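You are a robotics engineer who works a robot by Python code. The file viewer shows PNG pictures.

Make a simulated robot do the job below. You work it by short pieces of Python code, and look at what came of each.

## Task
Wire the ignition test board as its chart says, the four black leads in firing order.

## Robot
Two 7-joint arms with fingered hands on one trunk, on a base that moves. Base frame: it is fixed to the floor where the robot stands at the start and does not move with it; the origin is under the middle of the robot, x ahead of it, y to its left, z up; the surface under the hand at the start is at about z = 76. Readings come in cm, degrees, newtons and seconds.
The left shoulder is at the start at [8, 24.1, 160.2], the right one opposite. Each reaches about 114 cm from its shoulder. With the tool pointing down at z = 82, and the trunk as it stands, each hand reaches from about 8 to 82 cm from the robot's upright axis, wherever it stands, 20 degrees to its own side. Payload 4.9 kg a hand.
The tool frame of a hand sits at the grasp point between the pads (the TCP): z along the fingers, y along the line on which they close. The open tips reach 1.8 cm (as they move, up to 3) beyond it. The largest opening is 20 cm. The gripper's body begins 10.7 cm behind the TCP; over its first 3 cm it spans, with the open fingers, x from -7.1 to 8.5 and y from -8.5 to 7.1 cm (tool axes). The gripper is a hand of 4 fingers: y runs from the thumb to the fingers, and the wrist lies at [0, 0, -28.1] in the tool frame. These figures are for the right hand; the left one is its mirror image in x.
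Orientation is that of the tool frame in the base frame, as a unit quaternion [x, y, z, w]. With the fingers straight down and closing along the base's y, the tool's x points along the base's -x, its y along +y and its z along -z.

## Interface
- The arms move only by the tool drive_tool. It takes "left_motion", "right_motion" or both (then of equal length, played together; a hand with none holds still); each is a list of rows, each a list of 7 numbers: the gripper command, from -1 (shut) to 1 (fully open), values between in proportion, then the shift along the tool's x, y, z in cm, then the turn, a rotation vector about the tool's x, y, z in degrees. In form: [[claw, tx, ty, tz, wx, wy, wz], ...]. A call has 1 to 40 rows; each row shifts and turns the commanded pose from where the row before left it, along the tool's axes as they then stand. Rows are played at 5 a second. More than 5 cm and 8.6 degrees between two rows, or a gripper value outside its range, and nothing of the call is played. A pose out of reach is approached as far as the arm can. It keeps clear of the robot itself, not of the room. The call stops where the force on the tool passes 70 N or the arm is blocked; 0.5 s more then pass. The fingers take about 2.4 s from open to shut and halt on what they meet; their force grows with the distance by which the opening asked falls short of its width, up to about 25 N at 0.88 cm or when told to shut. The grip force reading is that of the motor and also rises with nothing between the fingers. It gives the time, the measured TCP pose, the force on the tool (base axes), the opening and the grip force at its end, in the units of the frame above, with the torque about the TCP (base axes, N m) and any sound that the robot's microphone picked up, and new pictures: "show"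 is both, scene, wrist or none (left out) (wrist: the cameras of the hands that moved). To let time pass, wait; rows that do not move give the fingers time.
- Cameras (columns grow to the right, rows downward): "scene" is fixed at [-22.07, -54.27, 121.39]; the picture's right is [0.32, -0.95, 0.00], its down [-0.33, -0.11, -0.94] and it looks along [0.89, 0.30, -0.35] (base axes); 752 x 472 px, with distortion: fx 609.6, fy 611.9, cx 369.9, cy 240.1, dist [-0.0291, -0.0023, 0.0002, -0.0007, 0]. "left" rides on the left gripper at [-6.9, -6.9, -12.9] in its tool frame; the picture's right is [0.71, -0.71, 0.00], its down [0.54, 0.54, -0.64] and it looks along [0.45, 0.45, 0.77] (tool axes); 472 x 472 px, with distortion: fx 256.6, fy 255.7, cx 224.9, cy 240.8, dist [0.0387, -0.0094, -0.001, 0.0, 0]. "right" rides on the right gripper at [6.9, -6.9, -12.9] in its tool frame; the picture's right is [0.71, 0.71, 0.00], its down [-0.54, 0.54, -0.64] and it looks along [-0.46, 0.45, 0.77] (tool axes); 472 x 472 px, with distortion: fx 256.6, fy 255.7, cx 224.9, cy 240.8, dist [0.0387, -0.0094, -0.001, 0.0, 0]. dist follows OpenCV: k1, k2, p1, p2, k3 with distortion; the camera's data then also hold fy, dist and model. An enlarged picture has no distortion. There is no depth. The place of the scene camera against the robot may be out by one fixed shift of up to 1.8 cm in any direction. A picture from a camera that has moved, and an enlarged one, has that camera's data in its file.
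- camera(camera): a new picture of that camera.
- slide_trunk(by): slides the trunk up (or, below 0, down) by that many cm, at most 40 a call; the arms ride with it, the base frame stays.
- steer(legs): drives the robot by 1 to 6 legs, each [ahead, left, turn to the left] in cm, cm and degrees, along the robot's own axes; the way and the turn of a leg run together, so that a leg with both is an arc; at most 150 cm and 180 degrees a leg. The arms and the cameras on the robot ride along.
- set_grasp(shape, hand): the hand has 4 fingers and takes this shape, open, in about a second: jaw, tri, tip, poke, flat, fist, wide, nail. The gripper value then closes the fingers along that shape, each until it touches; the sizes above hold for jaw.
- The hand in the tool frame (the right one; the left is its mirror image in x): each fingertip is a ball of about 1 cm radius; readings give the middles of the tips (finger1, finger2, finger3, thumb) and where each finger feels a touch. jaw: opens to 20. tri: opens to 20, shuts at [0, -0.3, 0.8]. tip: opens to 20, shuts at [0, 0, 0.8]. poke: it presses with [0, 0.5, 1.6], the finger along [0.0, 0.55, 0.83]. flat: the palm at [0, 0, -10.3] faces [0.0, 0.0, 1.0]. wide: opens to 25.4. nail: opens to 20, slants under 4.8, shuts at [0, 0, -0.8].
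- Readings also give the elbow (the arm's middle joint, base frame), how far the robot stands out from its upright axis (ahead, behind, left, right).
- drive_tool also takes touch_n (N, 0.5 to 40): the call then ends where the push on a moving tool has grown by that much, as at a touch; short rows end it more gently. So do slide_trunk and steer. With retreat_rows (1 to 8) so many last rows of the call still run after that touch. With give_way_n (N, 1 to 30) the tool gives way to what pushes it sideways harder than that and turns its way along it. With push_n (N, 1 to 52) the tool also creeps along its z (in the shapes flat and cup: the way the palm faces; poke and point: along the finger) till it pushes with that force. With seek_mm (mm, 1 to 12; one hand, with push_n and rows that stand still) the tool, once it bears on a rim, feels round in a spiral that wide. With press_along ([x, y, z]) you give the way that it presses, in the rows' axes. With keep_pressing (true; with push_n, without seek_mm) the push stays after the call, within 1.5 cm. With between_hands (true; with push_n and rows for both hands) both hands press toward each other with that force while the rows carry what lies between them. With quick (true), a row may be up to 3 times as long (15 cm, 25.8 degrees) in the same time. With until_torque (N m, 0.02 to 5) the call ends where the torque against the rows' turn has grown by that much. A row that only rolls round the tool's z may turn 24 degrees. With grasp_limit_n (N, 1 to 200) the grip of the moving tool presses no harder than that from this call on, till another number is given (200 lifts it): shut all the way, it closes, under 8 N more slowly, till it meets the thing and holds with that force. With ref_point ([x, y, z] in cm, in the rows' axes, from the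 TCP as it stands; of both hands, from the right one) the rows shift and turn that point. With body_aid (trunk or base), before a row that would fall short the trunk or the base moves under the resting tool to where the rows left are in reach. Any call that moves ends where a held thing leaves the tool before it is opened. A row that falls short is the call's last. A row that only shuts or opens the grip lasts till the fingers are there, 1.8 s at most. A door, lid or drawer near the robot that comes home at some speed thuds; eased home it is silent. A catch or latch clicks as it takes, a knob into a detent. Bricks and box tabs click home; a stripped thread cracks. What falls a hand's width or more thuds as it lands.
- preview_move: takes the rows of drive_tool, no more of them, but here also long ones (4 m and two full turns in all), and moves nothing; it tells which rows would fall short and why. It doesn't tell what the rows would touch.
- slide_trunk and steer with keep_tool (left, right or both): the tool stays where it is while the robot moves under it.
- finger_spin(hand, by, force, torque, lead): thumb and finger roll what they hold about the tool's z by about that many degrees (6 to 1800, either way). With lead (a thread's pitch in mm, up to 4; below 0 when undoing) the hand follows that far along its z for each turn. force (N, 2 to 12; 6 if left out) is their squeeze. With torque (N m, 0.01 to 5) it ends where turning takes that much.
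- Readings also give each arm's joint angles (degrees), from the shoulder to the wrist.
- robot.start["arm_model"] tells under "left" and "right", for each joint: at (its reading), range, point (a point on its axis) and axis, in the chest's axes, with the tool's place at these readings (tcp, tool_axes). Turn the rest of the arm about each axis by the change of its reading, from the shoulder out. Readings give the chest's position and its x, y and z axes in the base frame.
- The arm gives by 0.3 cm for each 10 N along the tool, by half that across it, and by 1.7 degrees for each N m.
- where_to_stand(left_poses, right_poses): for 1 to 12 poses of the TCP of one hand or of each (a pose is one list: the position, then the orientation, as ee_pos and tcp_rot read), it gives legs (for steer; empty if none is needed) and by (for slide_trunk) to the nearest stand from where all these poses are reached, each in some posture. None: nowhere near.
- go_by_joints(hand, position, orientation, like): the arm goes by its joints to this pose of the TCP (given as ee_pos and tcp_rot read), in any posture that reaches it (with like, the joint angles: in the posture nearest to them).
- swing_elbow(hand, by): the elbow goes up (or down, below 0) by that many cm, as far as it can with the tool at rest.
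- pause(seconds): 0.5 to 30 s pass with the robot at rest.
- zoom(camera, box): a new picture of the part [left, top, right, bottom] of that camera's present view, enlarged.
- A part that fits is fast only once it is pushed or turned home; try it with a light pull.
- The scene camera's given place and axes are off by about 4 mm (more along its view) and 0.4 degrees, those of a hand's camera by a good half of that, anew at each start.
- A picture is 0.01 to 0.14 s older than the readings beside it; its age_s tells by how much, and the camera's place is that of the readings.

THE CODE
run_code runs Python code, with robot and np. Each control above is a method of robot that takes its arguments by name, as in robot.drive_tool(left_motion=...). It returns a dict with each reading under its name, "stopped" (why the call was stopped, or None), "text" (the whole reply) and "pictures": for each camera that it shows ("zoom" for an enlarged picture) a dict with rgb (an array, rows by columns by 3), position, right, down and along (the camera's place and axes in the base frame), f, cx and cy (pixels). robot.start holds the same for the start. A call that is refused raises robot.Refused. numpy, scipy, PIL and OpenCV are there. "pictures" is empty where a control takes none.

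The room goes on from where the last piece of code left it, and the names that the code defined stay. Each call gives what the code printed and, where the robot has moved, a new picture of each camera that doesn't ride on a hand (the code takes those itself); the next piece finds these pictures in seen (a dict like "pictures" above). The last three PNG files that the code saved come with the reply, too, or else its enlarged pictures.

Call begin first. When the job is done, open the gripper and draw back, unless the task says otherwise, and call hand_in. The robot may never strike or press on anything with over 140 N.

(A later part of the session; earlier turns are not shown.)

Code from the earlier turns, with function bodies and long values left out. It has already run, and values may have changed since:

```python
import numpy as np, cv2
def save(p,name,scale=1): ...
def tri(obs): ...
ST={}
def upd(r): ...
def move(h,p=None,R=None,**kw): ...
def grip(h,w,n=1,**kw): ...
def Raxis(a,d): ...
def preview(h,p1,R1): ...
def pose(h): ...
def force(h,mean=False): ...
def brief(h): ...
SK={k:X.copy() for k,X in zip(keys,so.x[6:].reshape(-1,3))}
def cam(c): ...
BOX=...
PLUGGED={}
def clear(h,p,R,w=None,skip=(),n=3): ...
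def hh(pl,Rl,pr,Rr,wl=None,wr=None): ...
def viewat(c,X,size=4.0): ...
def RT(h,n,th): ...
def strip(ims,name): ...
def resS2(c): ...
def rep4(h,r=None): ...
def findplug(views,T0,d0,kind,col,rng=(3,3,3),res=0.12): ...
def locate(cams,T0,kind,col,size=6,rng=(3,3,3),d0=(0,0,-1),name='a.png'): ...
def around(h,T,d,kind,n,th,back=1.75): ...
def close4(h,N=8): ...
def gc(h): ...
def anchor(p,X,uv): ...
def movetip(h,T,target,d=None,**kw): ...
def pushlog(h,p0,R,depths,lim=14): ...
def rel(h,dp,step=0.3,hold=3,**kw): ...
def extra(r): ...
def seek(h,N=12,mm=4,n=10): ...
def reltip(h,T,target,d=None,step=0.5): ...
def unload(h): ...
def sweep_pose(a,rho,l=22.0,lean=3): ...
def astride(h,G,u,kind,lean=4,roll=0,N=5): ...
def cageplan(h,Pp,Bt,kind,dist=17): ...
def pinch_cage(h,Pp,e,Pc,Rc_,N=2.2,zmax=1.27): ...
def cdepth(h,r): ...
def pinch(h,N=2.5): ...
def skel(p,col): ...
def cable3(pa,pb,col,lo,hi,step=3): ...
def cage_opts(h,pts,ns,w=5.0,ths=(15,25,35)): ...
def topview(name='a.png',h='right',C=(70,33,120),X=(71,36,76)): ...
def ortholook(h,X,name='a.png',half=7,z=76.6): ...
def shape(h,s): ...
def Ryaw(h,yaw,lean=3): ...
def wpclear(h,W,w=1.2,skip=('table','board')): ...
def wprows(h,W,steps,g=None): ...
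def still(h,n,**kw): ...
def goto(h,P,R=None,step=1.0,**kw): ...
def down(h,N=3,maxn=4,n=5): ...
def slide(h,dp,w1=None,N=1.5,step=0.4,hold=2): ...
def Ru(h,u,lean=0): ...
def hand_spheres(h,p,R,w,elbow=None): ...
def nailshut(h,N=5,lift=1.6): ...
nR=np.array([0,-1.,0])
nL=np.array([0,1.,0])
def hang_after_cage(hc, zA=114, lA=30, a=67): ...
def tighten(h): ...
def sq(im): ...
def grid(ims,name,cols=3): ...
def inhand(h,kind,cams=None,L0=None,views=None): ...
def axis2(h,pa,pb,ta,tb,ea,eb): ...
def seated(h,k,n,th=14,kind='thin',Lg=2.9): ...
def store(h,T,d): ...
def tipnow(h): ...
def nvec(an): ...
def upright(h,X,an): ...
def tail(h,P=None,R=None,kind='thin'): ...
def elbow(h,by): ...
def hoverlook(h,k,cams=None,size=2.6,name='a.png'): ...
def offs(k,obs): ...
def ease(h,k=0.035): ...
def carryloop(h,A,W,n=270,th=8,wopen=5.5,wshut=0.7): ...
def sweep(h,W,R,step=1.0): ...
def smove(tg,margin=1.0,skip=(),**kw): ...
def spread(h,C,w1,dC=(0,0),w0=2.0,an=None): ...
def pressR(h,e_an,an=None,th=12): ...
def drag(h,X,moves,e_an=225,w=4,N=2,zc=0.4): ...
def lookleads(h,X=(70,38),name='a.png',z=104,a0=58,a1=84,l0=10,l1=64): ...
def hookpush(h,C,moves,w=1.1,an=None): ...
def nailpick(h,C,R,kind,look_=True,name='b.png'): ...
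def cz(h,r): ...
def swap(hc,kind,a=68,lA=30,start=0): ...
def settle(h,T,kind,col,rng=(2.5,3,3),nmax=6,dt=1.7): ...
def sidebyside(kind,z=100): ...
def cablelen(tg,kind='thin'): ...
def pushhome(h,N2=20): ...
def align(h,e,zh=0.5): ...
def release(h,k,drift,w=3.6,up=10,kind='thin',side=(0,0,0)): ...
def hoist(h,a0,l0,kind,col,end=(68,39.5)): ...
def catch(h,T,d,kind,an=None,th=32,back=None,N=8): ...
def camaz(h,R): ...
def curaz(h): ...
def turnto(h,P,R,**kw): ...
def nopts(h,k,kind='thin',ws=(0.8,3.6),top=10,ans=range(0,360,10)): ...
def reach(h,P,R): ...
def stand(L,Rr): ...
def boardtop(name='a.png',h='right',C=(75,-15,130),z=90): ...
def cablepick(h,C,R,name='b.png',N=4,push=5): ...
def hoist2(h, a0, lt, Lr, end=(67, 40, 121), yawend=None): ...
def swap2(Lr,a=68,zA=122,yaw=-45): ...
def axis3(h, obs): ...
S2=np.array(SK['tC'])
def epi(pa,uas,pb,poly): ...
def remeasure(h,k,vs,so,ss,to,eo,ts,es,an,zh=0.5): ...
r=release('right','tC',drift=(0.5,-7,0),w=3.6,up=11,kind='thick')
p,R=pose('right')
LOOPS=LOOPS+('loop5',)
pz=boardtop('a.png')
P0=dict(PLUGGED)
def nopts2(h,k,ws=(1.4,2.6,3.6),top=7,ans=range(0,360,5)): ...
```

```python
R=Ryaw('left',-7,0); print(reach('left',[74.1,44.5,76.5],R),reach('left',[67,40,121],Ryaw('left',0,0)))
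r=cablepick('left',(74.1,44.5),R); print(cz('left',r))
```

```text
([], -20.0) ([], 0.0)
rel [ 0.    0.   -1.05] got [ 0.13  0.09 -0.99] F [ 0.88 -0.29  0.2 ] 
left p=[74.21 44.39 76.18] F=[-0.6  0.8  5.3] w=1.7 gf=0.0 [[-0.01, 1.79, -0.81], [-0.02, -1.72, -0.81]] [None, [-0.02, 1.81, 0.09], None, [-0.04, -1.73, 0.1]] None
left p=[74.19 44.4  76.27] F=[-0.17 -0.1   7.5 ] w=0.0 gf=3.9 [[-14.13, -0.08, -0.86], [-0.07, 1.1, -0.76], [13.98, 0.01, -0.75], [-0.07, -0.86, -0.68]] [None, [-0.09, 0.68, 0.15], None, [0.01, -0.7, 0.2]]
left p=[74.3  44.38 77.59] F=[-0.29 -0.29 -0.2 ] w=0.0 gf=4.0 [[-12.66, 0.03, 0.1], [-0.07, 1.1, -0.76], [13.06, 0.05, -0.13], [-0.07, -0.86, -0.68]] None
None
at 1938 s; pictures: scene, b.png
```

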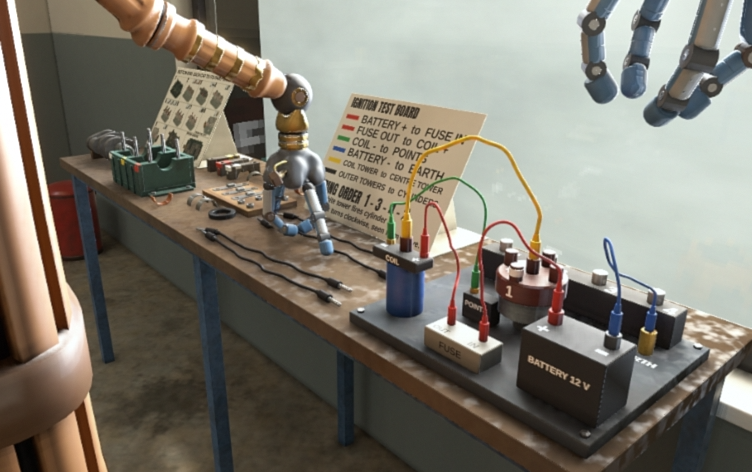

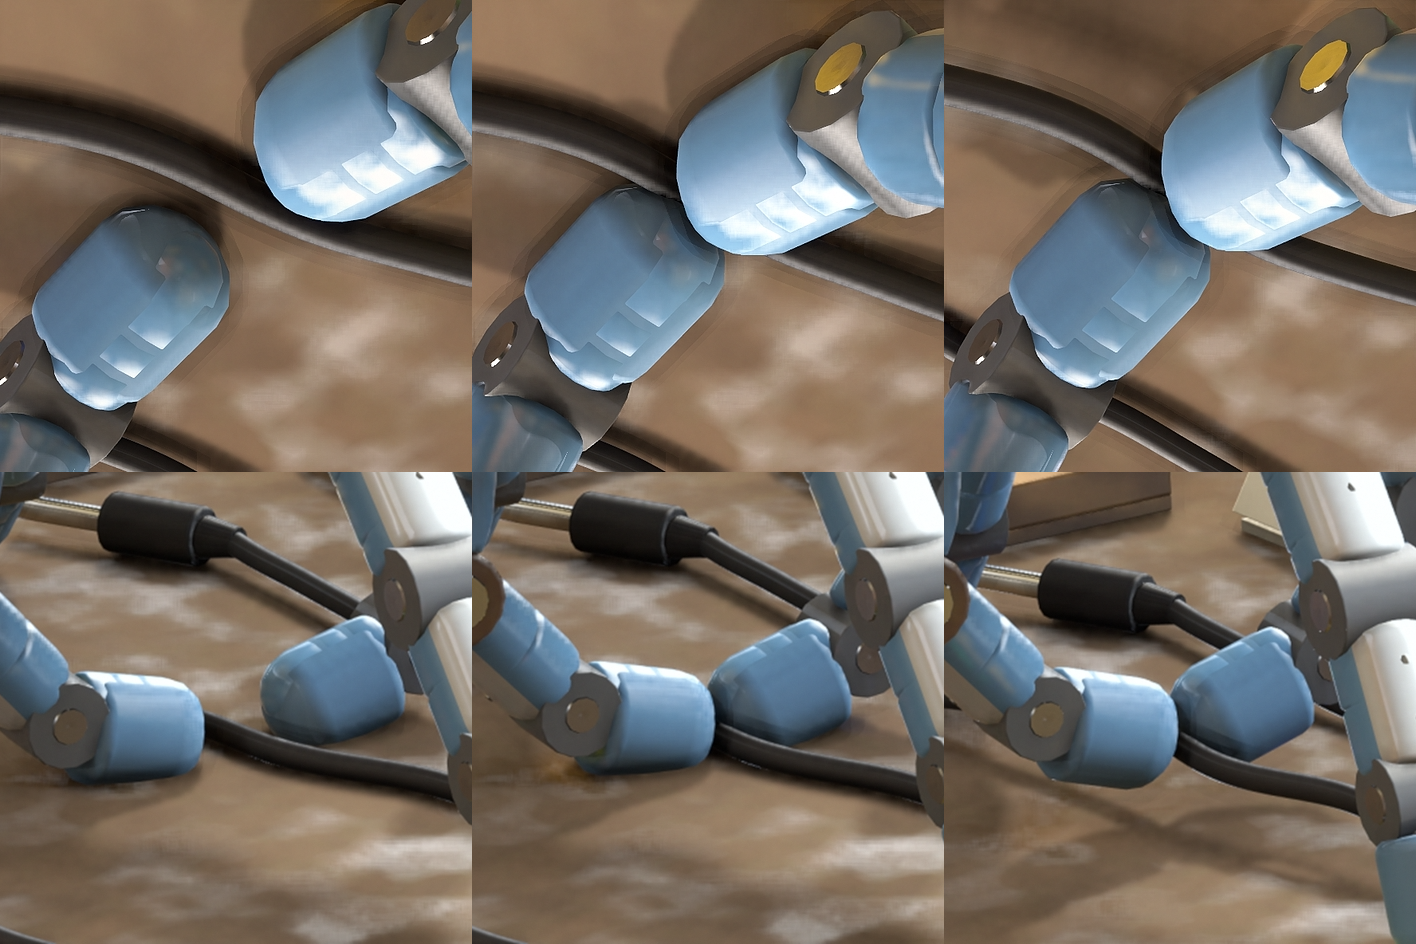

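```python
p,R=pose('left'); r=move('left',p+[0,-1.5,5],R,step=1,verbose=False)
B=hoist2('left',75,20,24.8,yawend=0)
Ro=RT('right',nR,31)
smove({'right':([66,0,118],Ro)},step=3.5,verbose=False)
T,d,vs=locate(['left','scene'],np.array([66.7,32.7,91.4]),'thick','black',size=9,rng=(3,3,2),name='b.png'); print(T,d)
```

```text
(3.46, 'loop3 [ 75.   26.4 100.5] f=0.00')
None None 1947.9
left p=[ 67.36  40.   120.86] F=[ 0.62 -0.44 -0.1 ] w=0.0 gf=4.1 [[-12.66, 0.03, 0.1], [-0.07, 1.1, -0.76], [13.02, 0.07, 0.0], [-0.07, -0.86, -0.68]] None
expect [67.  35.  92.7]
plug [66.69 33.94 90.58] [-0.03 -0.07 -1.  ] 0.7 [0.17, 0.5]
[66.69 33.94 90.58] [-0.03 -0.07 -1.  ]
at 1952 s; pictures: scene, b.png
```

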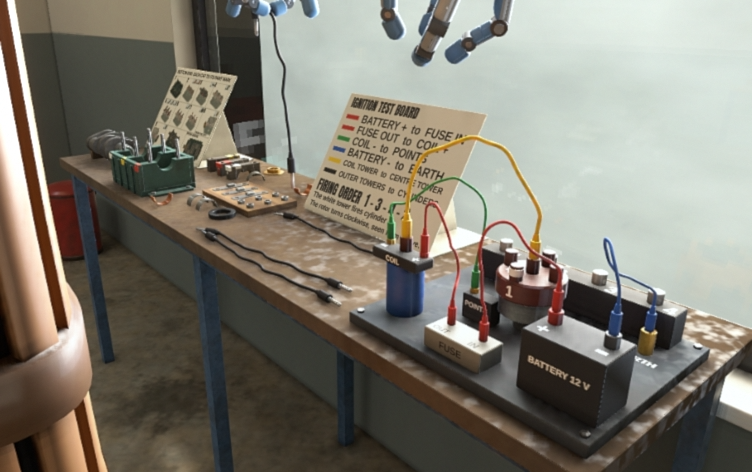

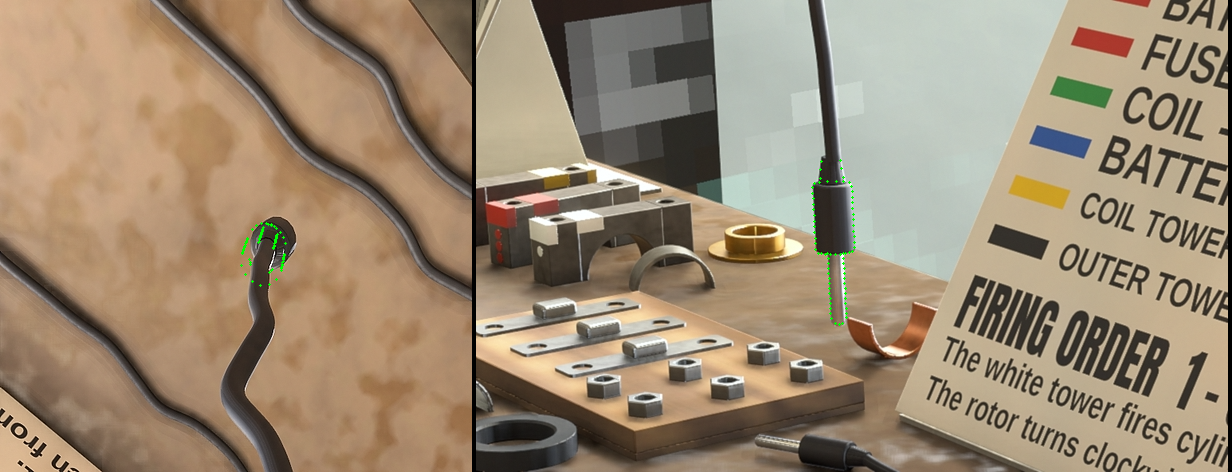

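```python
B=T.copy()
print(hh(*(pose('left')+(B+[0,0,4.6]-0.75*Ro[:,2],Ro))))
smove({'right':(B+nR*12+[0,0,18],Ro)},step=3.5,verbose=False)
r=smove({'right':(B+nR*10.5+[0,0,8],Ro)},step=3,hold=1,verbose=False)
T,d,vs=settle('right',B,'thick','black',rng=(1.8,1.8,1.2),dt=1.0); rep4('left')
```

```text
0.7920546525369101
Traceback (most recent call last):
  File "code243", line 4, in <module>
    r=smove({'right':(B+nR*10.5+[0,0,8],Ro)},step=3,hold=1,verbose=False)
  File "code154", line 3, in smove
    if w[0]<margin: raise RuntimeError(f'path not clear {w}')
                    ^^^^^^^^^^^^^^^^^^^^^^^^^^^^^^^^^^^^^^^^^
RuntimeError: path not clear (0.39, 'right loop5 f=1.00')
at 1957 s; pictures: scene
```

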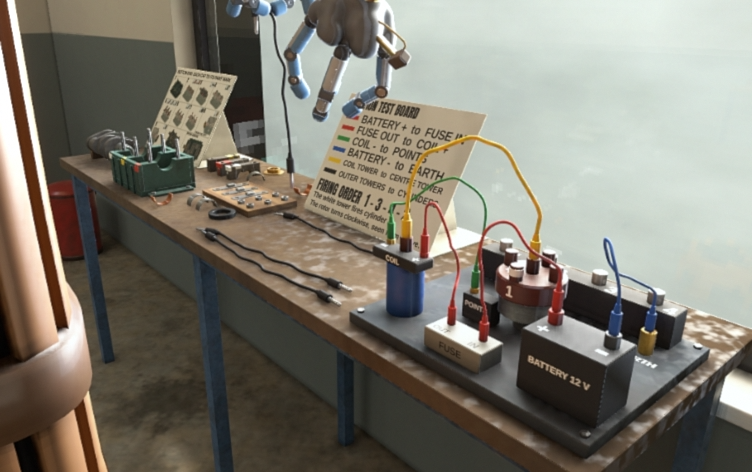

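```python
p,R=pose('left'); smove({'left':(p+[0,2.5,0.5],Raxis([1,0,0],-6)@R)},step=0.4,verbose=False)
B=B+[0,2.3,0.6]
r=smove({'right':(B+nR*10.5+[0,0,8],Ro)},step=3,hold=1,verbose=False)
T,d,vs=settle('right',B,'thick','black',rng=(1.8,1.8,1.2),dt=1.2); rep4('left'); print(hh(*(pose('left')+(T+[0,0,4.6]-0.75*Ro[:,2],Ro))))
```

```text
right p=[67.14 25.38 99.26] F=[ 0.23 -1.15  0.1 ] w=5.48 gf=0.2 q=[11.7, 50.3, -104.3, 88.4, 51.9, -47.1, -49.9] err=0.59cm 0.3deg
plug [66.21 35.52 91.62] [ 0.    0.02 -1.  ] 0.74 [0.34, 0.48]
plug [66.2  35.07 91.7 ] [ 0. -0. -1.] 0.76 [0.33, 0.47]
plug [66.2  35.14 91.68] [-0.   -0.01 -1.  ] 0.8 [0.32, 0.47]
left p=[ 67.22  42.4  121.5 ] F=[-0.89 -0.07 -0.9 ] w=0.0 gf=3.6 [[-12.66, 0.03, 0.1], [-0.07, 1.1, -0.76], [12.91, 0.0, -0.05], [-0.07, -0.86, -0.68]] None
2.440722847467682
at 1968 s; pictures: scene, a.png
```

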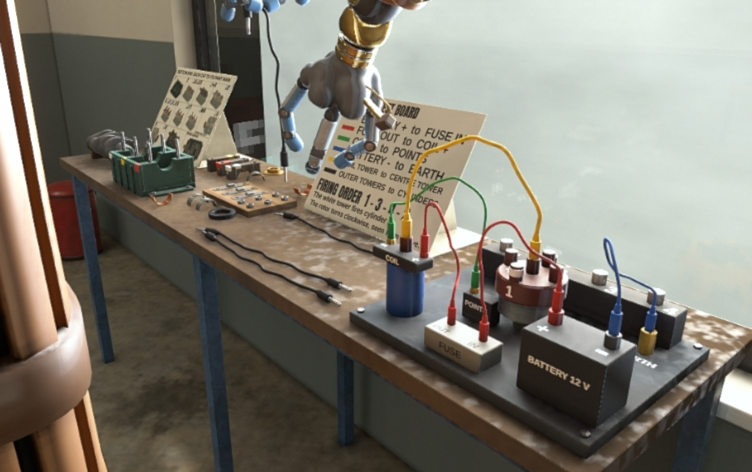

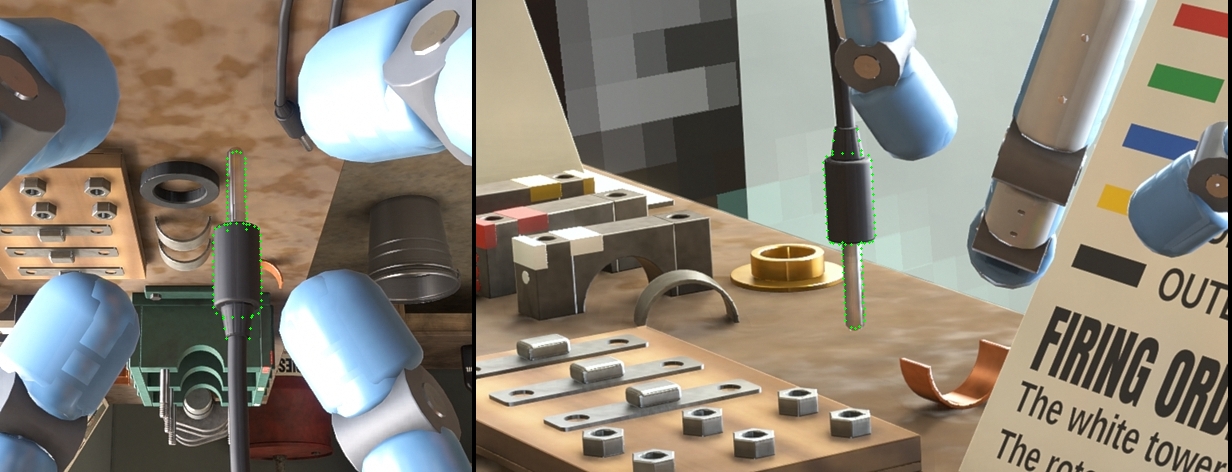

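```python
ims,r=catch('right',T,d,'thick',back=1.85); strip(ims,'a.png'); rep4('left')
```

```text
right p=[66.29 34.85 96.99] F=[-0.24 -0.96  0.1 ] w=1.34 gf=8.1 [[1.58, 0.03, 0.78], [-0.02, 1.51, 0.91], [-1.69, 0.02, 0.7], [0.04, -1.63, 0.82]] [[0.84, -0.11, 0.98], [-0.09, 0.81, 0.64], [-0.97, 0.11, 0.49], [0.16, -0.86, 0.94]]
gc [66.38 35.27 96.31] G [66.21 35.17 96.43] 1974.2
left p=[ 67.22  42.4  121.49] F=[-0.53 -0.09  0.4 ] w=0.0 gf=4.0 [[-12.66, 0.03, 0.1], [-0.07, 1.1, -0.76], [12.91, 0.0, -0.05], [-0.07, -0.86, -0.68]] None
at 1974 s; pictures: scene, a.png
```

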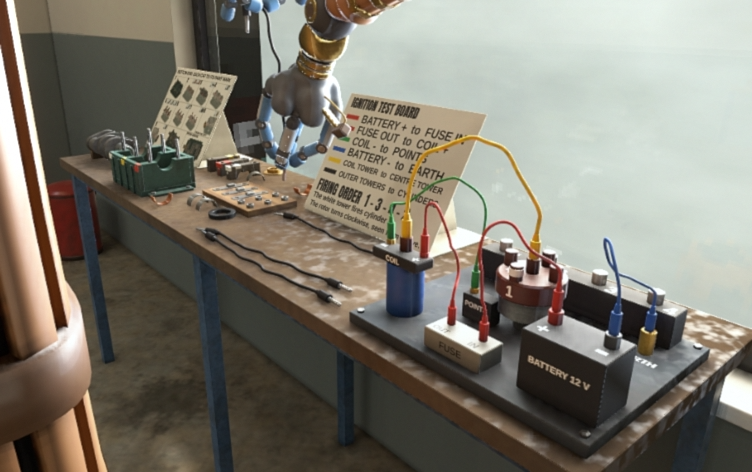

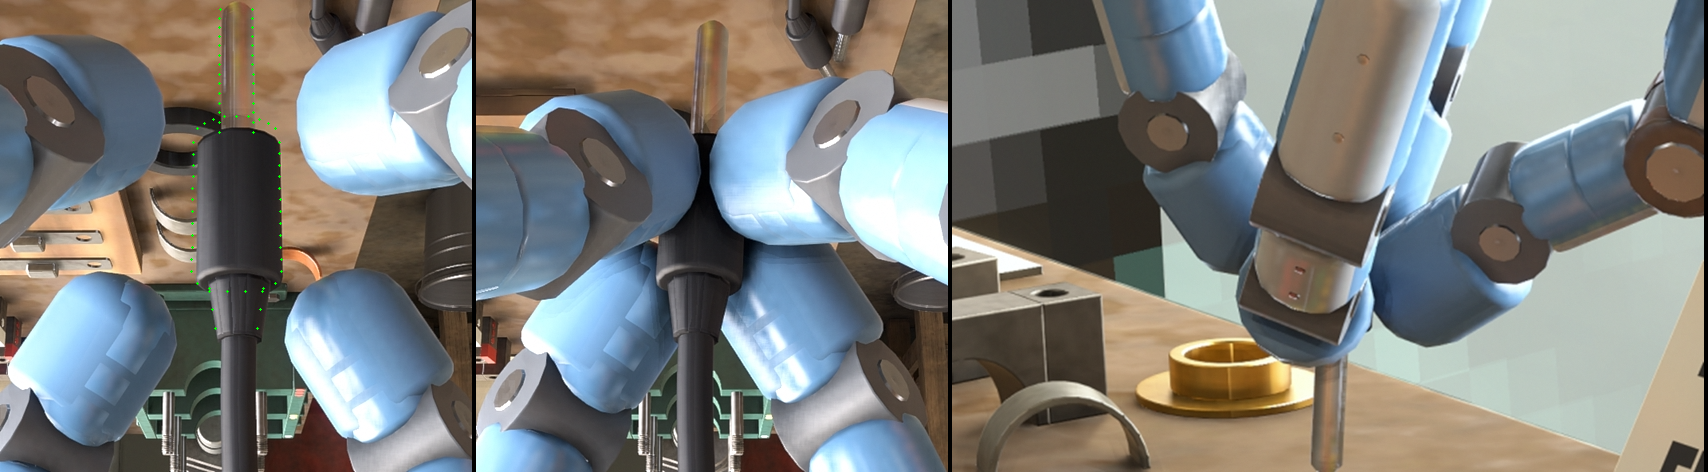

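```python
def doswap(Lr,a=70):
    steps=swap2(Lr,a=a)
    for s in steps: r=smove(s,step=2.2,verbose=False)
    rep4('right',r); im=viewat('scene',[a,36,110],19)
    grip('left',5,n=3,grasp_limit_n=200)
    p,R=pose('left'); smove({'left':(p+[1,14,2],R)},step=2,verbose=False)
    shape('left','jaw'); grip('left',5.5,n=4)
    turnto('left',[a-2,56,104],RT('left',nL,31))
    v=[viewat(c,[a-3,38,96],11) for c in('left','scene')]; strip(v+[im],'b.png'); return v
v=doswap(24.8)
```

```text
(2.92, 'hands f=0.05') 7.37297792101878 21.736004784688475
(1.23, 'hands f=0.40') 10.565665018169106 20.403078199134566
(-3.16, 'hands f=0.35') 8.141366307427239 21.09834116702069
right p=[ 70.15  30.32 122.05] F=[ 0.36  0.57 -0.2 ] w=1.42 gf=8.2 [[1.58, 0.03, 0.78], [0.02, 1.59, 0.83], [-1.69, 0.02, 0.7], [-0.1, -1.55, 0.87]] [[0.84, -0.12, 1.02], [-0.18, 0.9, 0.56], [-0.97, 0.04, 0.47], [0.22, -0.86, 0.99]]
at 1993 s; pictures: scene, b.png
```

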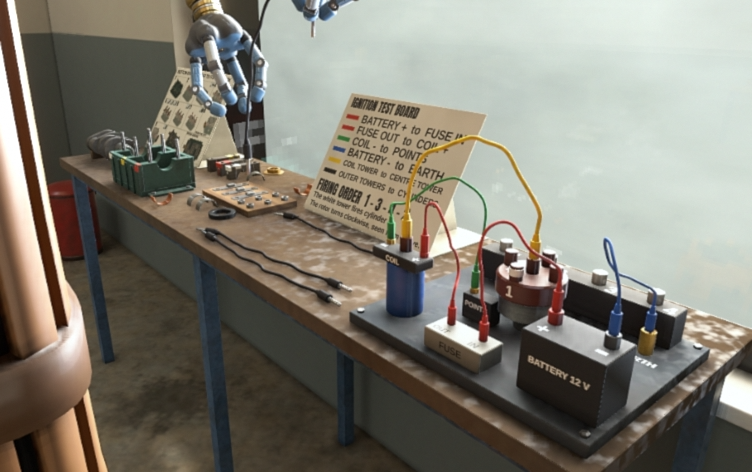

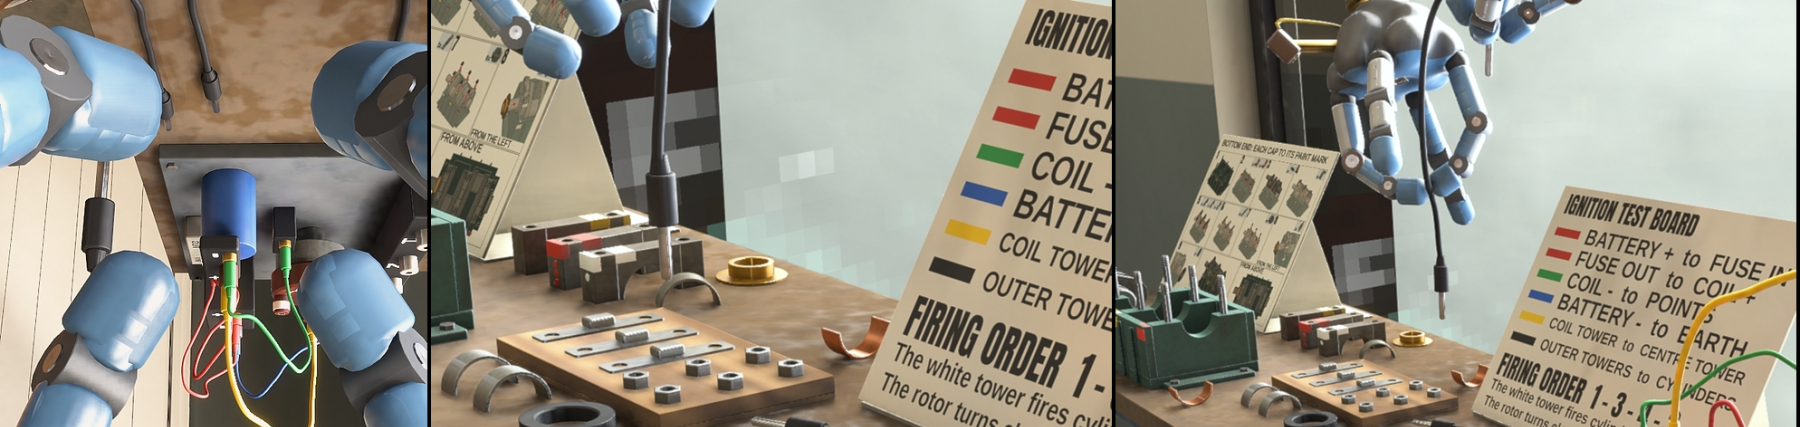

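```python
X,e=tri([(v[0],(110,222)),(v[1],(258,250))]); print(X,e)
def standL(X,want=(66.3,37.3)):
    dp=np.array([want[0]-X[0],want[1]-X[1],0]); p,R=pose('right'); 
    B=X-[0,0,2.9]+dp; Ro=RT('left',nL,31)
    smove({'right':(p+dp,R)},step=0.5,verbose=False)
    smove({'left':(B+nL*10.5+[0,0,8],Ro)},step=3,hold=1,verbose=False)
    return settle('left',B,'thick','black',rng=(1.8,1.8,1.2),dt=1.7)
T,d,vs=standL(X)
```

```text
[61.37 39.29 95.91] [0.02 0.02]
plug [65.48 36.89 92.83] [-0.01 -0.01 -1.  ] 0.85 [0.44, 0.3]
plug [65.75 36.95 92.78] [-0.   -0.02 -1.  ] 0.86 [0.45, 0.37]
plug [65.73 36.59 92.63] [-0.   -0.04 -1.  ] 0.86 [0.49, 0.32]
plug [65.76 36.66 92.68] [-0.   -0.03 -1.  ] 0.84 [0.46, 0.35]
at 2008 s; pictures: scene, a.png
```

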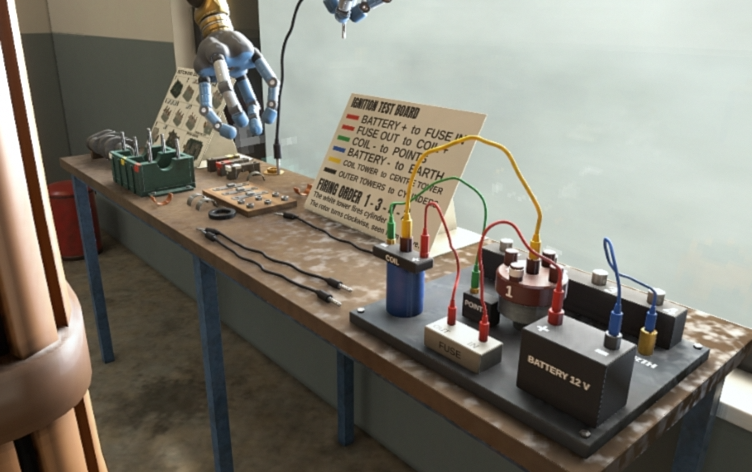

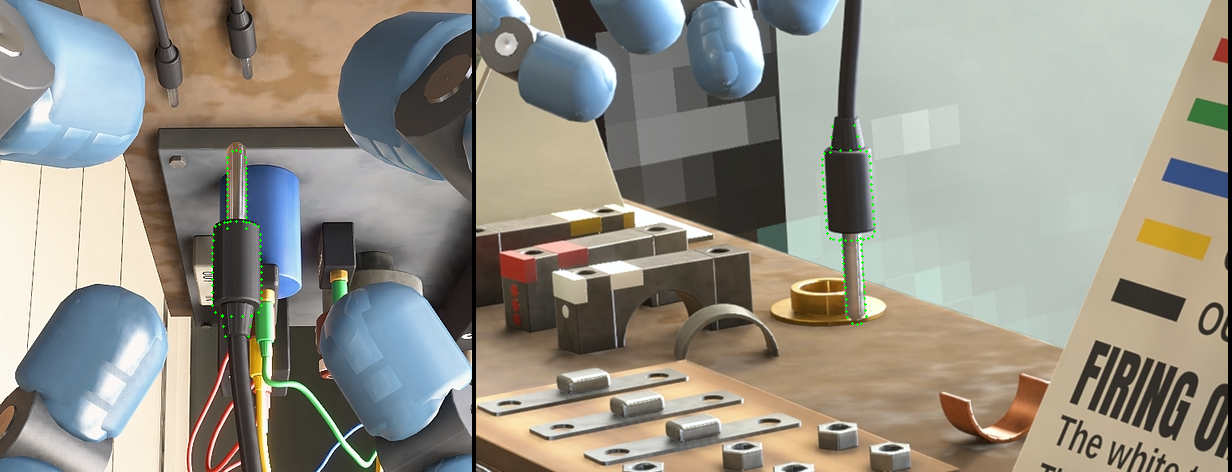

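```python
X,e=tri([(vs[0],(235,147)),(vs[1],(380,318))]); print(X,e,T)
ims,r=catch('left',X,d,'thick',back=1.8); strip(ims,'a.png'); rep4('right')
```

```text
[65.8  36.91 92.77] [0.1 0.1] [65.76 36.66 92.68]
left p=[65.66 37.51 98.3 ] F=[-0.    0.58 -0.1 ] w=1.25 gf=7.4 [[-1.45, 0.0, 0.81], [0.0, 1.52, 0.77], [1.58, -0.06, 0.82], [0.0, -1.49, 0.83]] [[-0.76, -0.01, 1.0], [0.01, 0.79, 0.59], [0.77, 0.01, 0.56], [0.07, -0.81, 0.9]]
gc [65.68 37.03 97.65] G [65.8  37.06 97.46] 2014.6
right p=[ 75.04  28.27 121.81] F=[0.18 1.05 0.4 ] w=1.41 gf=7.9 [[1.58, 0.03, 0.78], [0.13, 1.47, 0.81], [-1.69, 0.02, 0.7], [-0.01, -1.6, 0.79]] None
at 2015 s; pictures: scene, a.png
```

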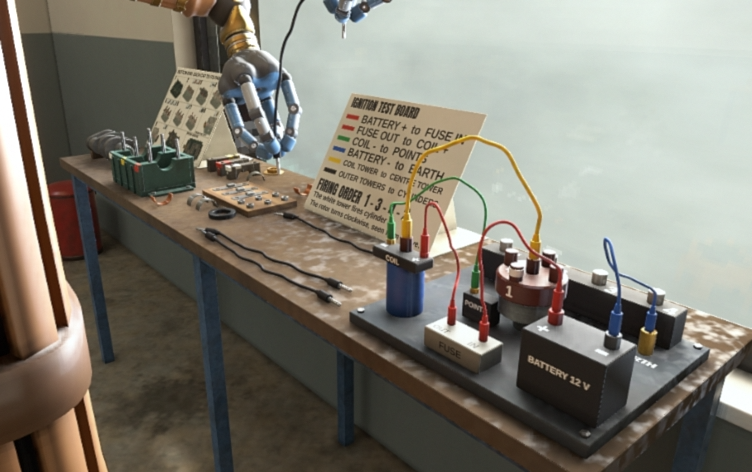

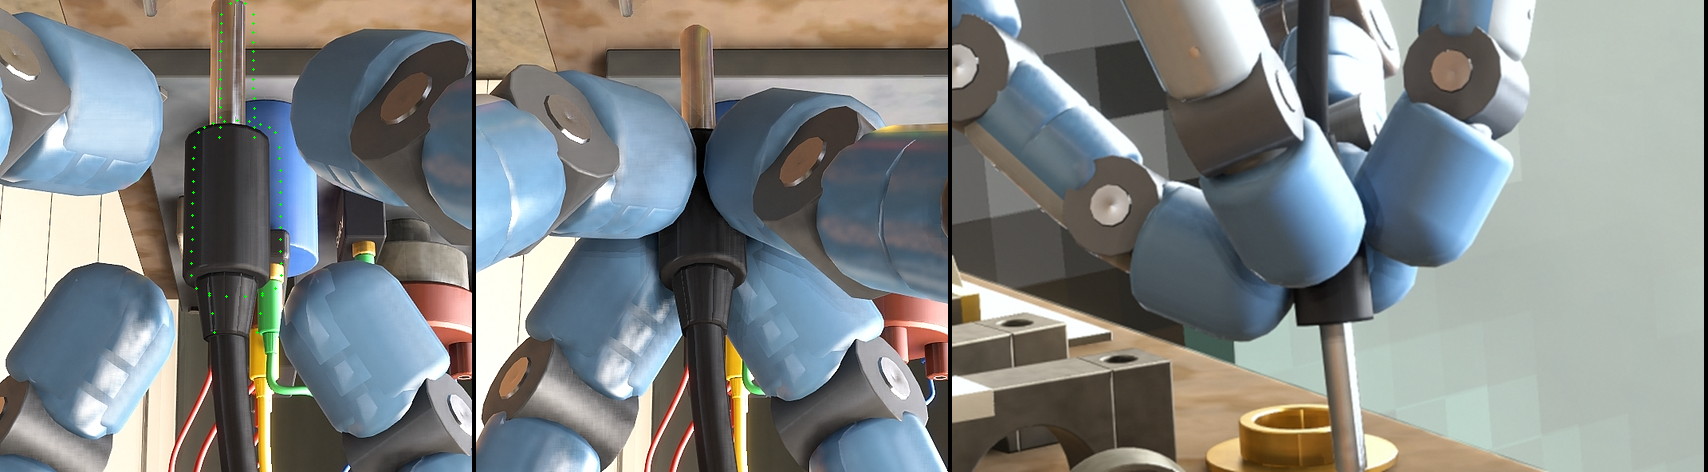

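```python
def sbs(z=101):
    smove({'right':([67,24,z+3],RT('right',nR,26)),'left':([67,41,z-3],RT('left',nL,26))},step=1.5,verbose=False)
    tighten('right'); tighten('left')
    smove({'right':([66,21,z],RT('right',nR,18)),'left':([68,41,z],RT('left',nL,18))},step=1.5,hold=3,verbose=False)
    V={}
    for h in('right','left'):
        G=gc(h); V[h]=[viewat(c,G-[0,0,1.8],4.3) for c in(h,'scene')]; print(h,G); rep4(h)
    grid([p for h in V for p in V[h]],'a.png',cols=2); return V
V=sbs()
```

```text
right p=[ 66.96  24.04 104.13] F=[-0.03 -0.72 -0.2 ] w=1.47 gf=25.3 [[1.33, 0.0, 0.71], [0.07, 1.31, 0.78], [-1.44, 0.1, 0.67], [-0.04, -1.56, 0.72]] [[0.81, -0.1, 0.82], [-0.06, 0.7, 0.56], [-0.92, -0.07, 0.4], [-0.07, -0.89, 0.96]]
left p=[66.99 40.99 97.82] F=[-1.61 -0.04  0.5 ] w=1.34 gf=25.1 [[-1.39, 0.01, 0.69], [0.02, 1.44, 0.75], [1.53, -0.14, 0.67], [0.0, -1.42, 0.72]] [[-0.82, 0.0, 0.86], [0.1, 0.89, 0.63], [0.72, 0.0, 0.51], [-0.03, -0.81, 0.79]]
right [66.33 21.16 99.93]
right p=[ 66.22  20.94 100.7 ] F=[-0.26 -0.16  0.  ] w=1.46 gf=25.0 [[1.33, 0.0, 0.71], [0.0, 1.34, 0.73], [-1.44, 0.1, 0.67], [-0.04, -1.56, 0.72]] None
left [ 67.99  40.76 100.29]
left p=[ 67.95  41.06 101.03] F=[-0.46  0.19 -0.1 ] w=1.34 gf=25.0 [[-1.39, 0.01, 0.69], [0.02, 1.44, 0.75], [1.53, -0.14, 0.67], [0.0, -1.42, 0.72]] None
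at 2022 s; pictures: scene, a.png
```

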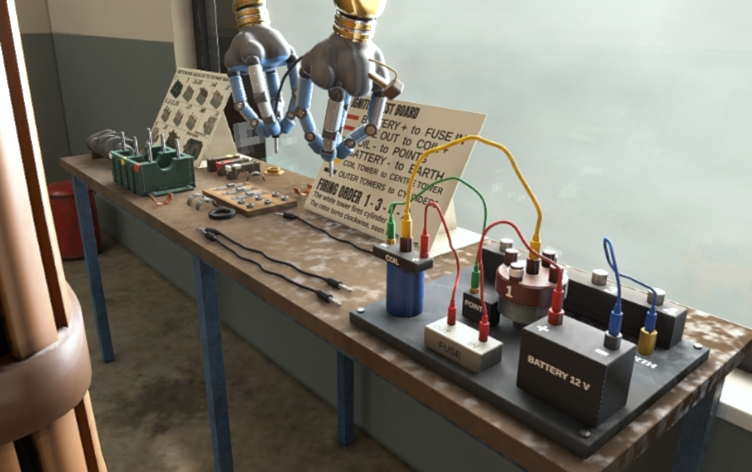

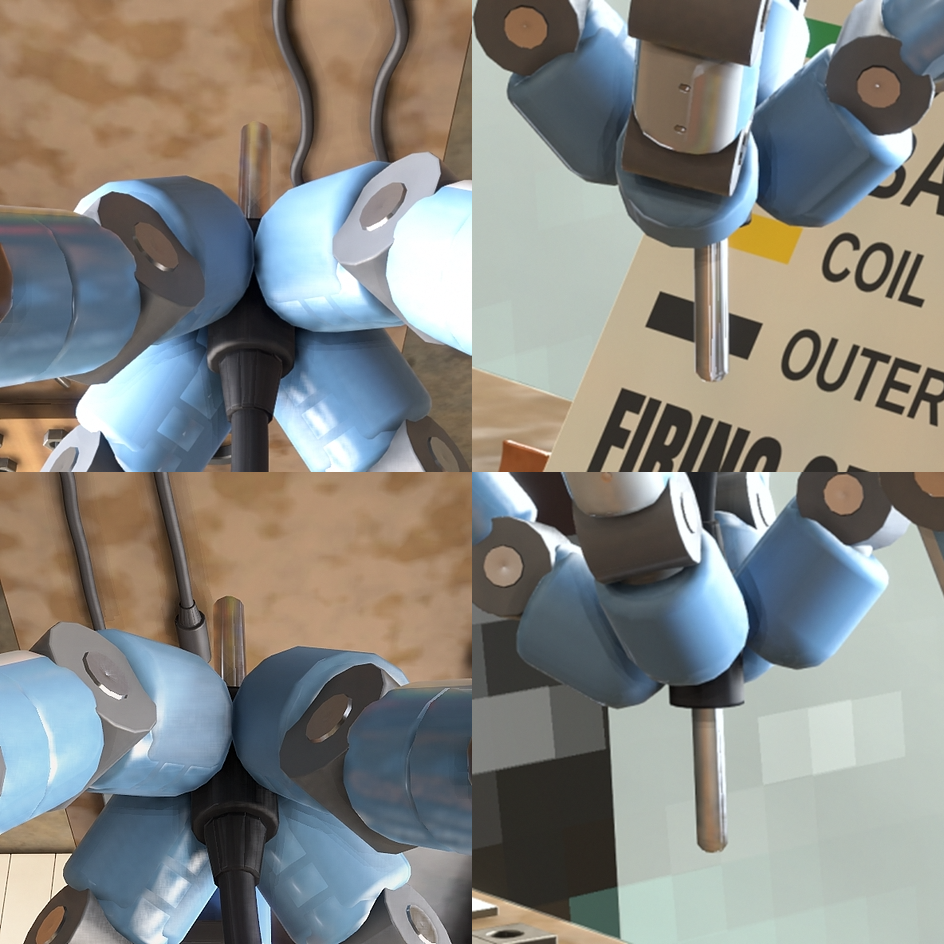

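```python
Tr,dr=axis3('right',[(V['right'][0],(255,128),(249,410)),(V['right'][1],(379,377),(378,248))])
Tl,dl=axis3('left',[(V['left'][0],(229,130),(236,396)),(V['left'][1],(380,376),(375,238))])
store('right',Tr,dr); store('left',Tl,dl)
S1=np.array(SK['tw']); S2=np.array(SK['c1'])
nopts2('right','tw')
for zr,zl in((17,21),(1.2,14),(-2.9,12)):
    tg={'right':upright('right',S1+[0,0,zr],180),'left':upright('left',S2+[-1,0,zl],70)}
    print(zr,zl,hh(*(tg['left']+tg['right'])),cablelen(tg,'thick'),reach('left',*tg['left']),reach('right',*tg['right']),clear('right',*tg['right'],1.4,skip=('tw',),n=4),clear('left',*tg['left'],1.4,n=2))
print(reach('left',*upright('left',S2-[0,0,2.9],70)))
```

```text
right tip [66.02 20.86 95.61] [0.08 0.08] d [-0.02 -0.   -1.  ] tip-gc [-0.31 -0.3  -4.31]
left tip [67.88 40.68 95.77] [0.02 0.02] d [-0.02 -0.01 -1.  ] tip-gc [-0.12 -0.07 -4.52]
right TIP [ 1.32 -1.06  4.8 ] AX [ 0.23 -0.21  0.95]
left TIP [-0.95 -0.85  5.12] AX [-0.23 -0.2   0.95]
right tw [(0, [0.81, 0.94, 1.03], 'plug_tC'), (85, [0.71, 0.58, 0.47], 'plug_tC'), (90, [0.8, 0.79, 0.67], 'plug_tC'), (175, [0.62, 0.43, 0.38], 'plug_tC'), (180, [0.76, 0.63, 0.64], 'plug_tC'), (185, [0.75, 0.62, 0.62], 'plug_tC'), (270, [0.63, 0.61, 0.54], 'plug_tC')]
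17 21 9.00544251850634 19.1 ([], 0.0) ([], 0.0) [(4.59, 'loop5'), (10.04, 'loop3'), (11.86, 'loop1'), (11.98, 'loop2')] [(8.62, 'loop5'), (13.95, 'loop3')]
1.2 14 10.301507934334978 21.1 ([], -10.0) ([], 0.0) [(-4.87, 'loop5'), (-0.72, 'loop2'), (-0.6, 'loop1'), (0.34, 'loop3')] [(4.92, 'loop5'), (9.73, 'loop3')]
-2.9 12 10.582744959111563 22.0 ([], -10.0) ([], 0.0) [(-5.39, 'loop5'), (-1.9, 'loop1'), (-1.89, 'loop2'), (0.22, 'loop3')] [(3.91, 'loop5'), (8.77, 'loop3')]
([], -30.0)
at 2022 s; pictures: scene
```

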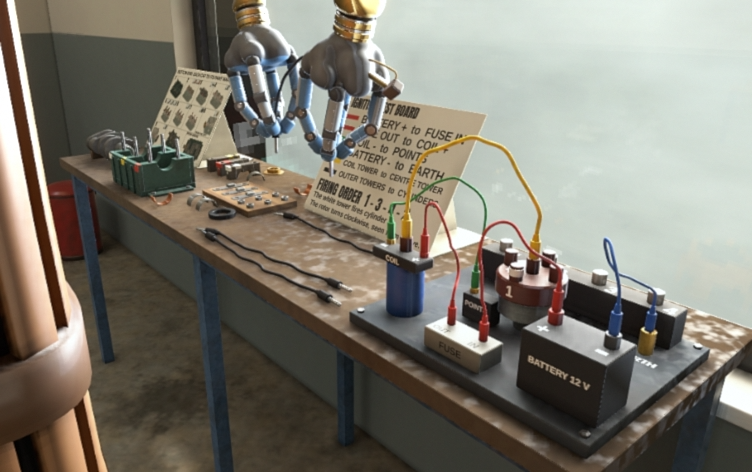

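```python
tg={'right':upright('right',[72,20,108],270),'left':upright('left',[76,39,108],90)}
smove(tg,step=2.5,verbose=False)
r=upd(robot.slide_trunk(by=-12,keep_tool='both')); print(r['stopped'],ST['chest position']); print(brief('left')); print(brief('right'))
for zr,zl in((17,21),(1.2,14),(-2.9,-2.9)):
    tg={'right':upright('right',S1+[0,0,zr],180),'left':upright('left',S2+[0,0,zl],70)}
    print(zr,zl,reach('left',*tg['left']),reach('right',*tg['right']))
```

```text
None [16.03, -11.67, 152.23]
left p=[ 75.89  39.18 113.4 ] F=[-0.17 -0.1  -0.6 ] w=1.35 gf=25.3 q=[82.2, 68.3, -89.4, 111.5, 84.8, -88.9, -107.2]
right p=[ 71.98  20.09 113.23] F=[-0.44 -0.62 -0.3 ] w=1.46 gf=25.3 q=[11.9, 72.0, -90.8, 105.9, 70.3, -75.6, -41.5]
17 21 ([], 0.0) ([], 0.0)
1.2 14 ([], 0.0) ([], 0.0)
-2.9 -2.9 ([[7.5, 0.0, 0.0]], 0.0) ([], 0.0)
at 2026 s; pictures: scene
```

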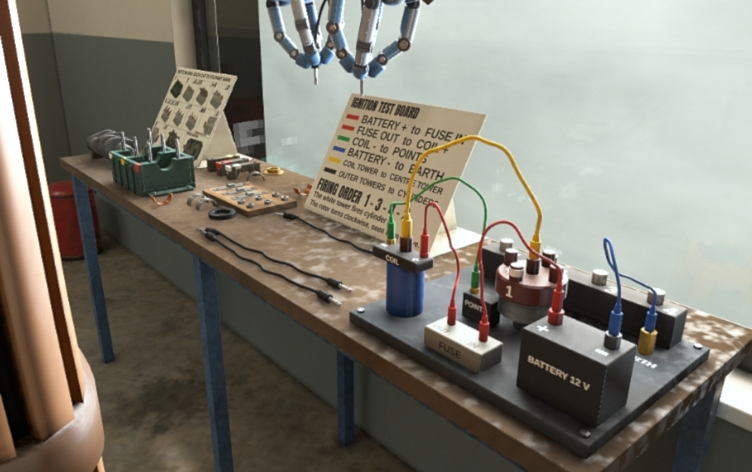

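```python
for an in(70,90,110,130):
    P,R=upright('left',S2-[0,0,3.2],an); print(an,reach('left',P,R)); print(preview('left',P,R))
print(ST['stands out'],ST['robot x, y, heading'])
```

```text
70 ([[7.5, 0.0, 0.0]], 0.0)
{'stopped': None, 'text': 'every row is in reach\nleft fingertips at the last pose, as now bent (base frame): [[76.7, -43.1, 85.8], [75.2, -44.3, 86.4], [76.6, -45.8, 86.4], [77.9, -44.6, 85.8]]', 'every row is in reach': '', 'left fingertips at the last pose, as now bent (base frame)': [[76.7, -43.1, 85.8], [75.2, -44.3, 86.4], [76.6, -45.8, 86.4], [77.9, -44.6, 85.8]], 'pictures': {}}
90 ([], -10.0)
{'stopped': None, 'text': 'every row is in reach\nleft fingertips at the last pose, as now bent (base frame): [[76.2, -43.1, 85.8], [75.2, -44.7, 86.4], [77.0, -45.7, 86.4], [77.9, -44.1, 85.8]]', 'every row is in reach': '', 'left fingertips at the last pose, as now bent (base frame)': [[76.2, -43.1, 85.8], [75.2, -44.7, 86.4], [77.0, -45.7, 86.4], [77.9, -44.1, 85.8]], 'pictures': {}}
110 ([], -10.0)
{'stopped': None, 'text': 'left hand would fall short: row 3, 4, 5 (row 3: the arm would meet the other arm; short by 0.9 cm and 0.0 degrees; another posture of the arm reaches the last pose; with body_aid the robot looks for a place from which the rows are in reach)\nleft fingertips at the last pose, as now bent (base frame): [[75.7, -43.3, 85.8], [75.3, -45.1, 86.4], [77.4, -45.5, 86.4], [77.7, -43.7, 85.8]]', 'left hand would fall short': 'row 3, 4, 5 (row 3: the arm would meet the other arm; short by 0.9 cm and 0.0 degrees; another posture of the arm reaches the last pose; with body_aid the robot looks for a place from which the rows are in reach)', 'left fingertips at the last pose, as now bent (base frame)': [[75.7, -43.3, 85.8], [75.3, -45.1, 86.4],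 [77.4, -45.5, 86.4], [77.7, -43.7, 85.8]], 'pictures': {}}
130 ([], 0.0)
{'stopped': None, 'text': 'left hand would fall short: row 3, 4, 5 (row 3: the arm would meet the other arm; short by 3.9 cm and 3.0 degrees; another posture of the arm reaches the last pose; with body_aid the robot looks for a place from which the rows are in reach)\nleft fingertips at the last pose, as now bent (base frame): [[75.3, -43.6, 85.8], [75.6, -45.5, 86.4], [77.6, -45.1, 86.4], [77.3, -43.3, 85.8]]', 'left hand would fall short': 'row 3, 4, 5 (row 3: the arm would meet the other arm; short by 3.9 cm and 3.0 degrees; another posture of the arm reaches the last pose; with body_aid the robot looks for a place from which the rows are in reach)', 'left fingertips at the last pose, as now bent (base frame)': [[75.3, -43.6, 85.8], [75.6, -45.5, 86.4], [77.6, -45.1, 86.4], [77.3, -43.3, 85.8]], 'pictures': {}}
[64.0, 30.0, 74.0, 34.7] [15.39, -11.31, -31.0]
at 2026 s; pictures: scene
```

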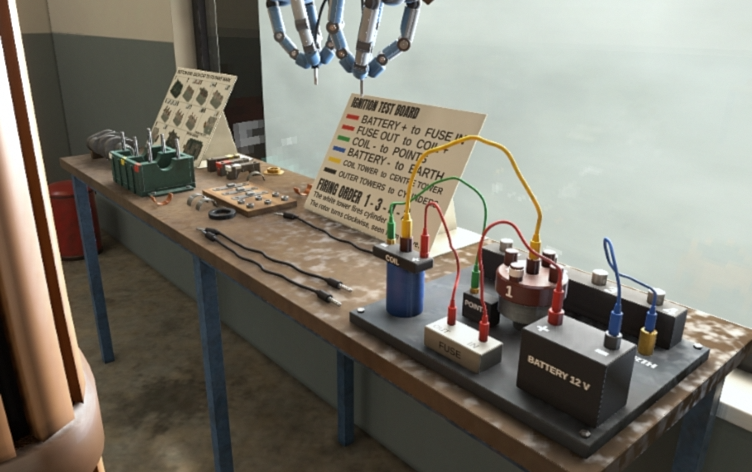

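```python
smove({'right':upright('right',[72,-2,108],250),'left':upright('left',[80,16,108],85)},step=2.5,verbose=False)
r=smove({'right':upright('right',S1+[-1,0,16.5],180),'left':upright('left',S2+[-2,0,21],80)},step=2.5,hold=2,verbose=False); rep4('right',r); rep4('left',r)
strip([viewat('right',S1+[0,0,3],9),viewat('scene',S1+[3,3,10],16),viewat('left',S1+[4,4,6],11)],'a.png')
```

```text
right p=[ 72.56 -11.71 110.21] F=[ 0.12  0.19 -0.4 ] w=1.48 gf=25.0 [[1.39, 0.03, 0.73], [0.0, 1.34, 0.73], [-1.44, 0.1, 0.67], [-0.03, -1.48, 0.71]] [[0.68, -0.01, 0.79], [0.03, 0.73, 0.55], [-0.89, 0.01, 0.39], [-0.03, -0.76, 0.8]]
left p=[ 86.63   1.68 111.12] F=[-0.65 -0.28 -0.4 ] w=1.34 gf=24.7 [[-1.39, 0.01, 0.69], [0.02, 1.44, 0.75], [1.5, 0.01, 0.72], [0.0, -1.42, 0.72]] [[-0.65, 0.04, 0.86], [0.12, 0.81, 0.59], [0.84, -0.02, 0.57], [-0.04, -0.7, 0.78]]
at 2032 s; pictures: scene, a.png
```

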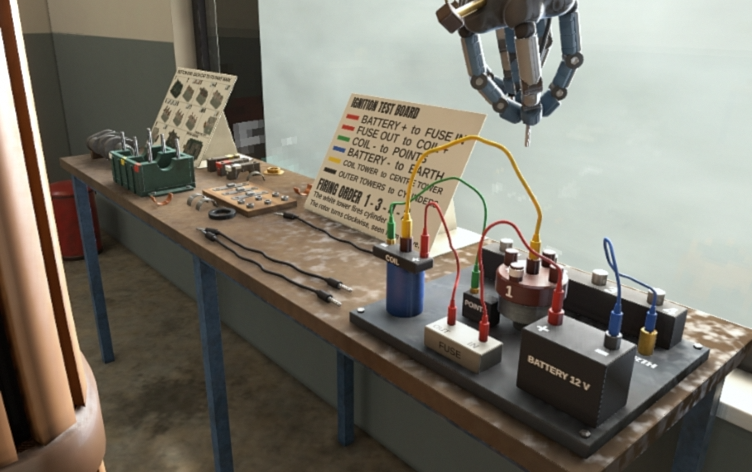

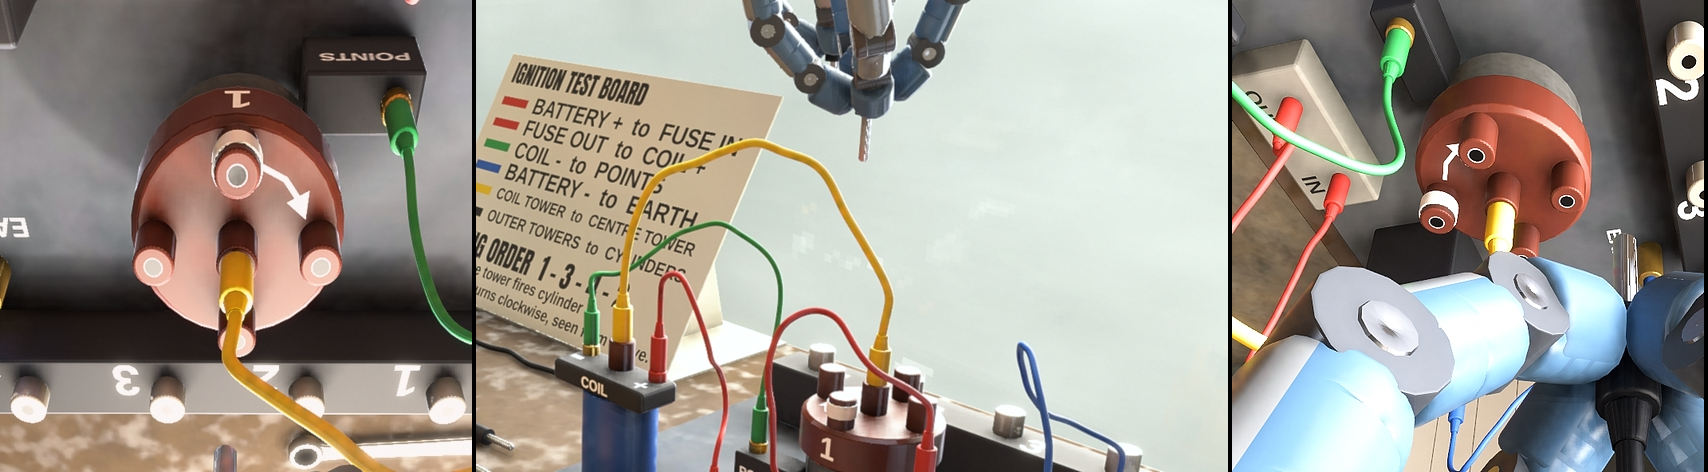

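```python
r=smove({'right':upright('right',S1+[-1.5,-0.5,7],180),'left':upright('left',S2+[-1,0,15],80)},step=1.5,verbose=False,skip=LOOPS)
for w in([-1,0,2.5],[0,0,1.3]):
    r=smove({'right':upright('right',S1+w,180)},step=0.6,verbose=False,skip=LOOPS+('tw',),margin=0.2,touch_n=4,hold=2); print(r['stopped'],force('right'))
rep4('right',r)
vs=hoverlook('right','tw',cams=('right','scene','left'))
```

```text
None [-0.08 -0.63 -0.8 ]
None [ 0.67  0.64 -0.1 ]
right p=[ 73.7  -11.77  95.02] F=[ 0.67  0.64 -0.1 ] w=1.47 gf=24.6 [[1.39, 0.03, 0.73], [0.0, 1.34, 0.73], [-1.44, 0.1, 0.67], [-0.03, -1.48, 0.71]] [[0.63, 0.09, 0.82], [0.01, 0.72, 0.57], [-0.83, -0.02, 0.38], [0.02, -0.81, 0.84]]
right hole score 58.3 uv [254.49 198.09] at [ 73.63 -11.42  88.65] tip-hole [ 0.01 -0.26  1.28] tip uv [231.86 270.78]
scene hole score -0.3 uv [366.35 277.59] at [ 73.65 -11.52  88.65] tip-hole [-0.01 -0.16  1.28] tip uv [382.34 199.79]
left hole score -0.7 uv [252.53 208.41] at [ 73.99 -11.48  88.65] tip-hole [-0.35 -0.2   1.28] tip uv [234.81 255.37]
at 2038 s; pictures: scene, a.png
```

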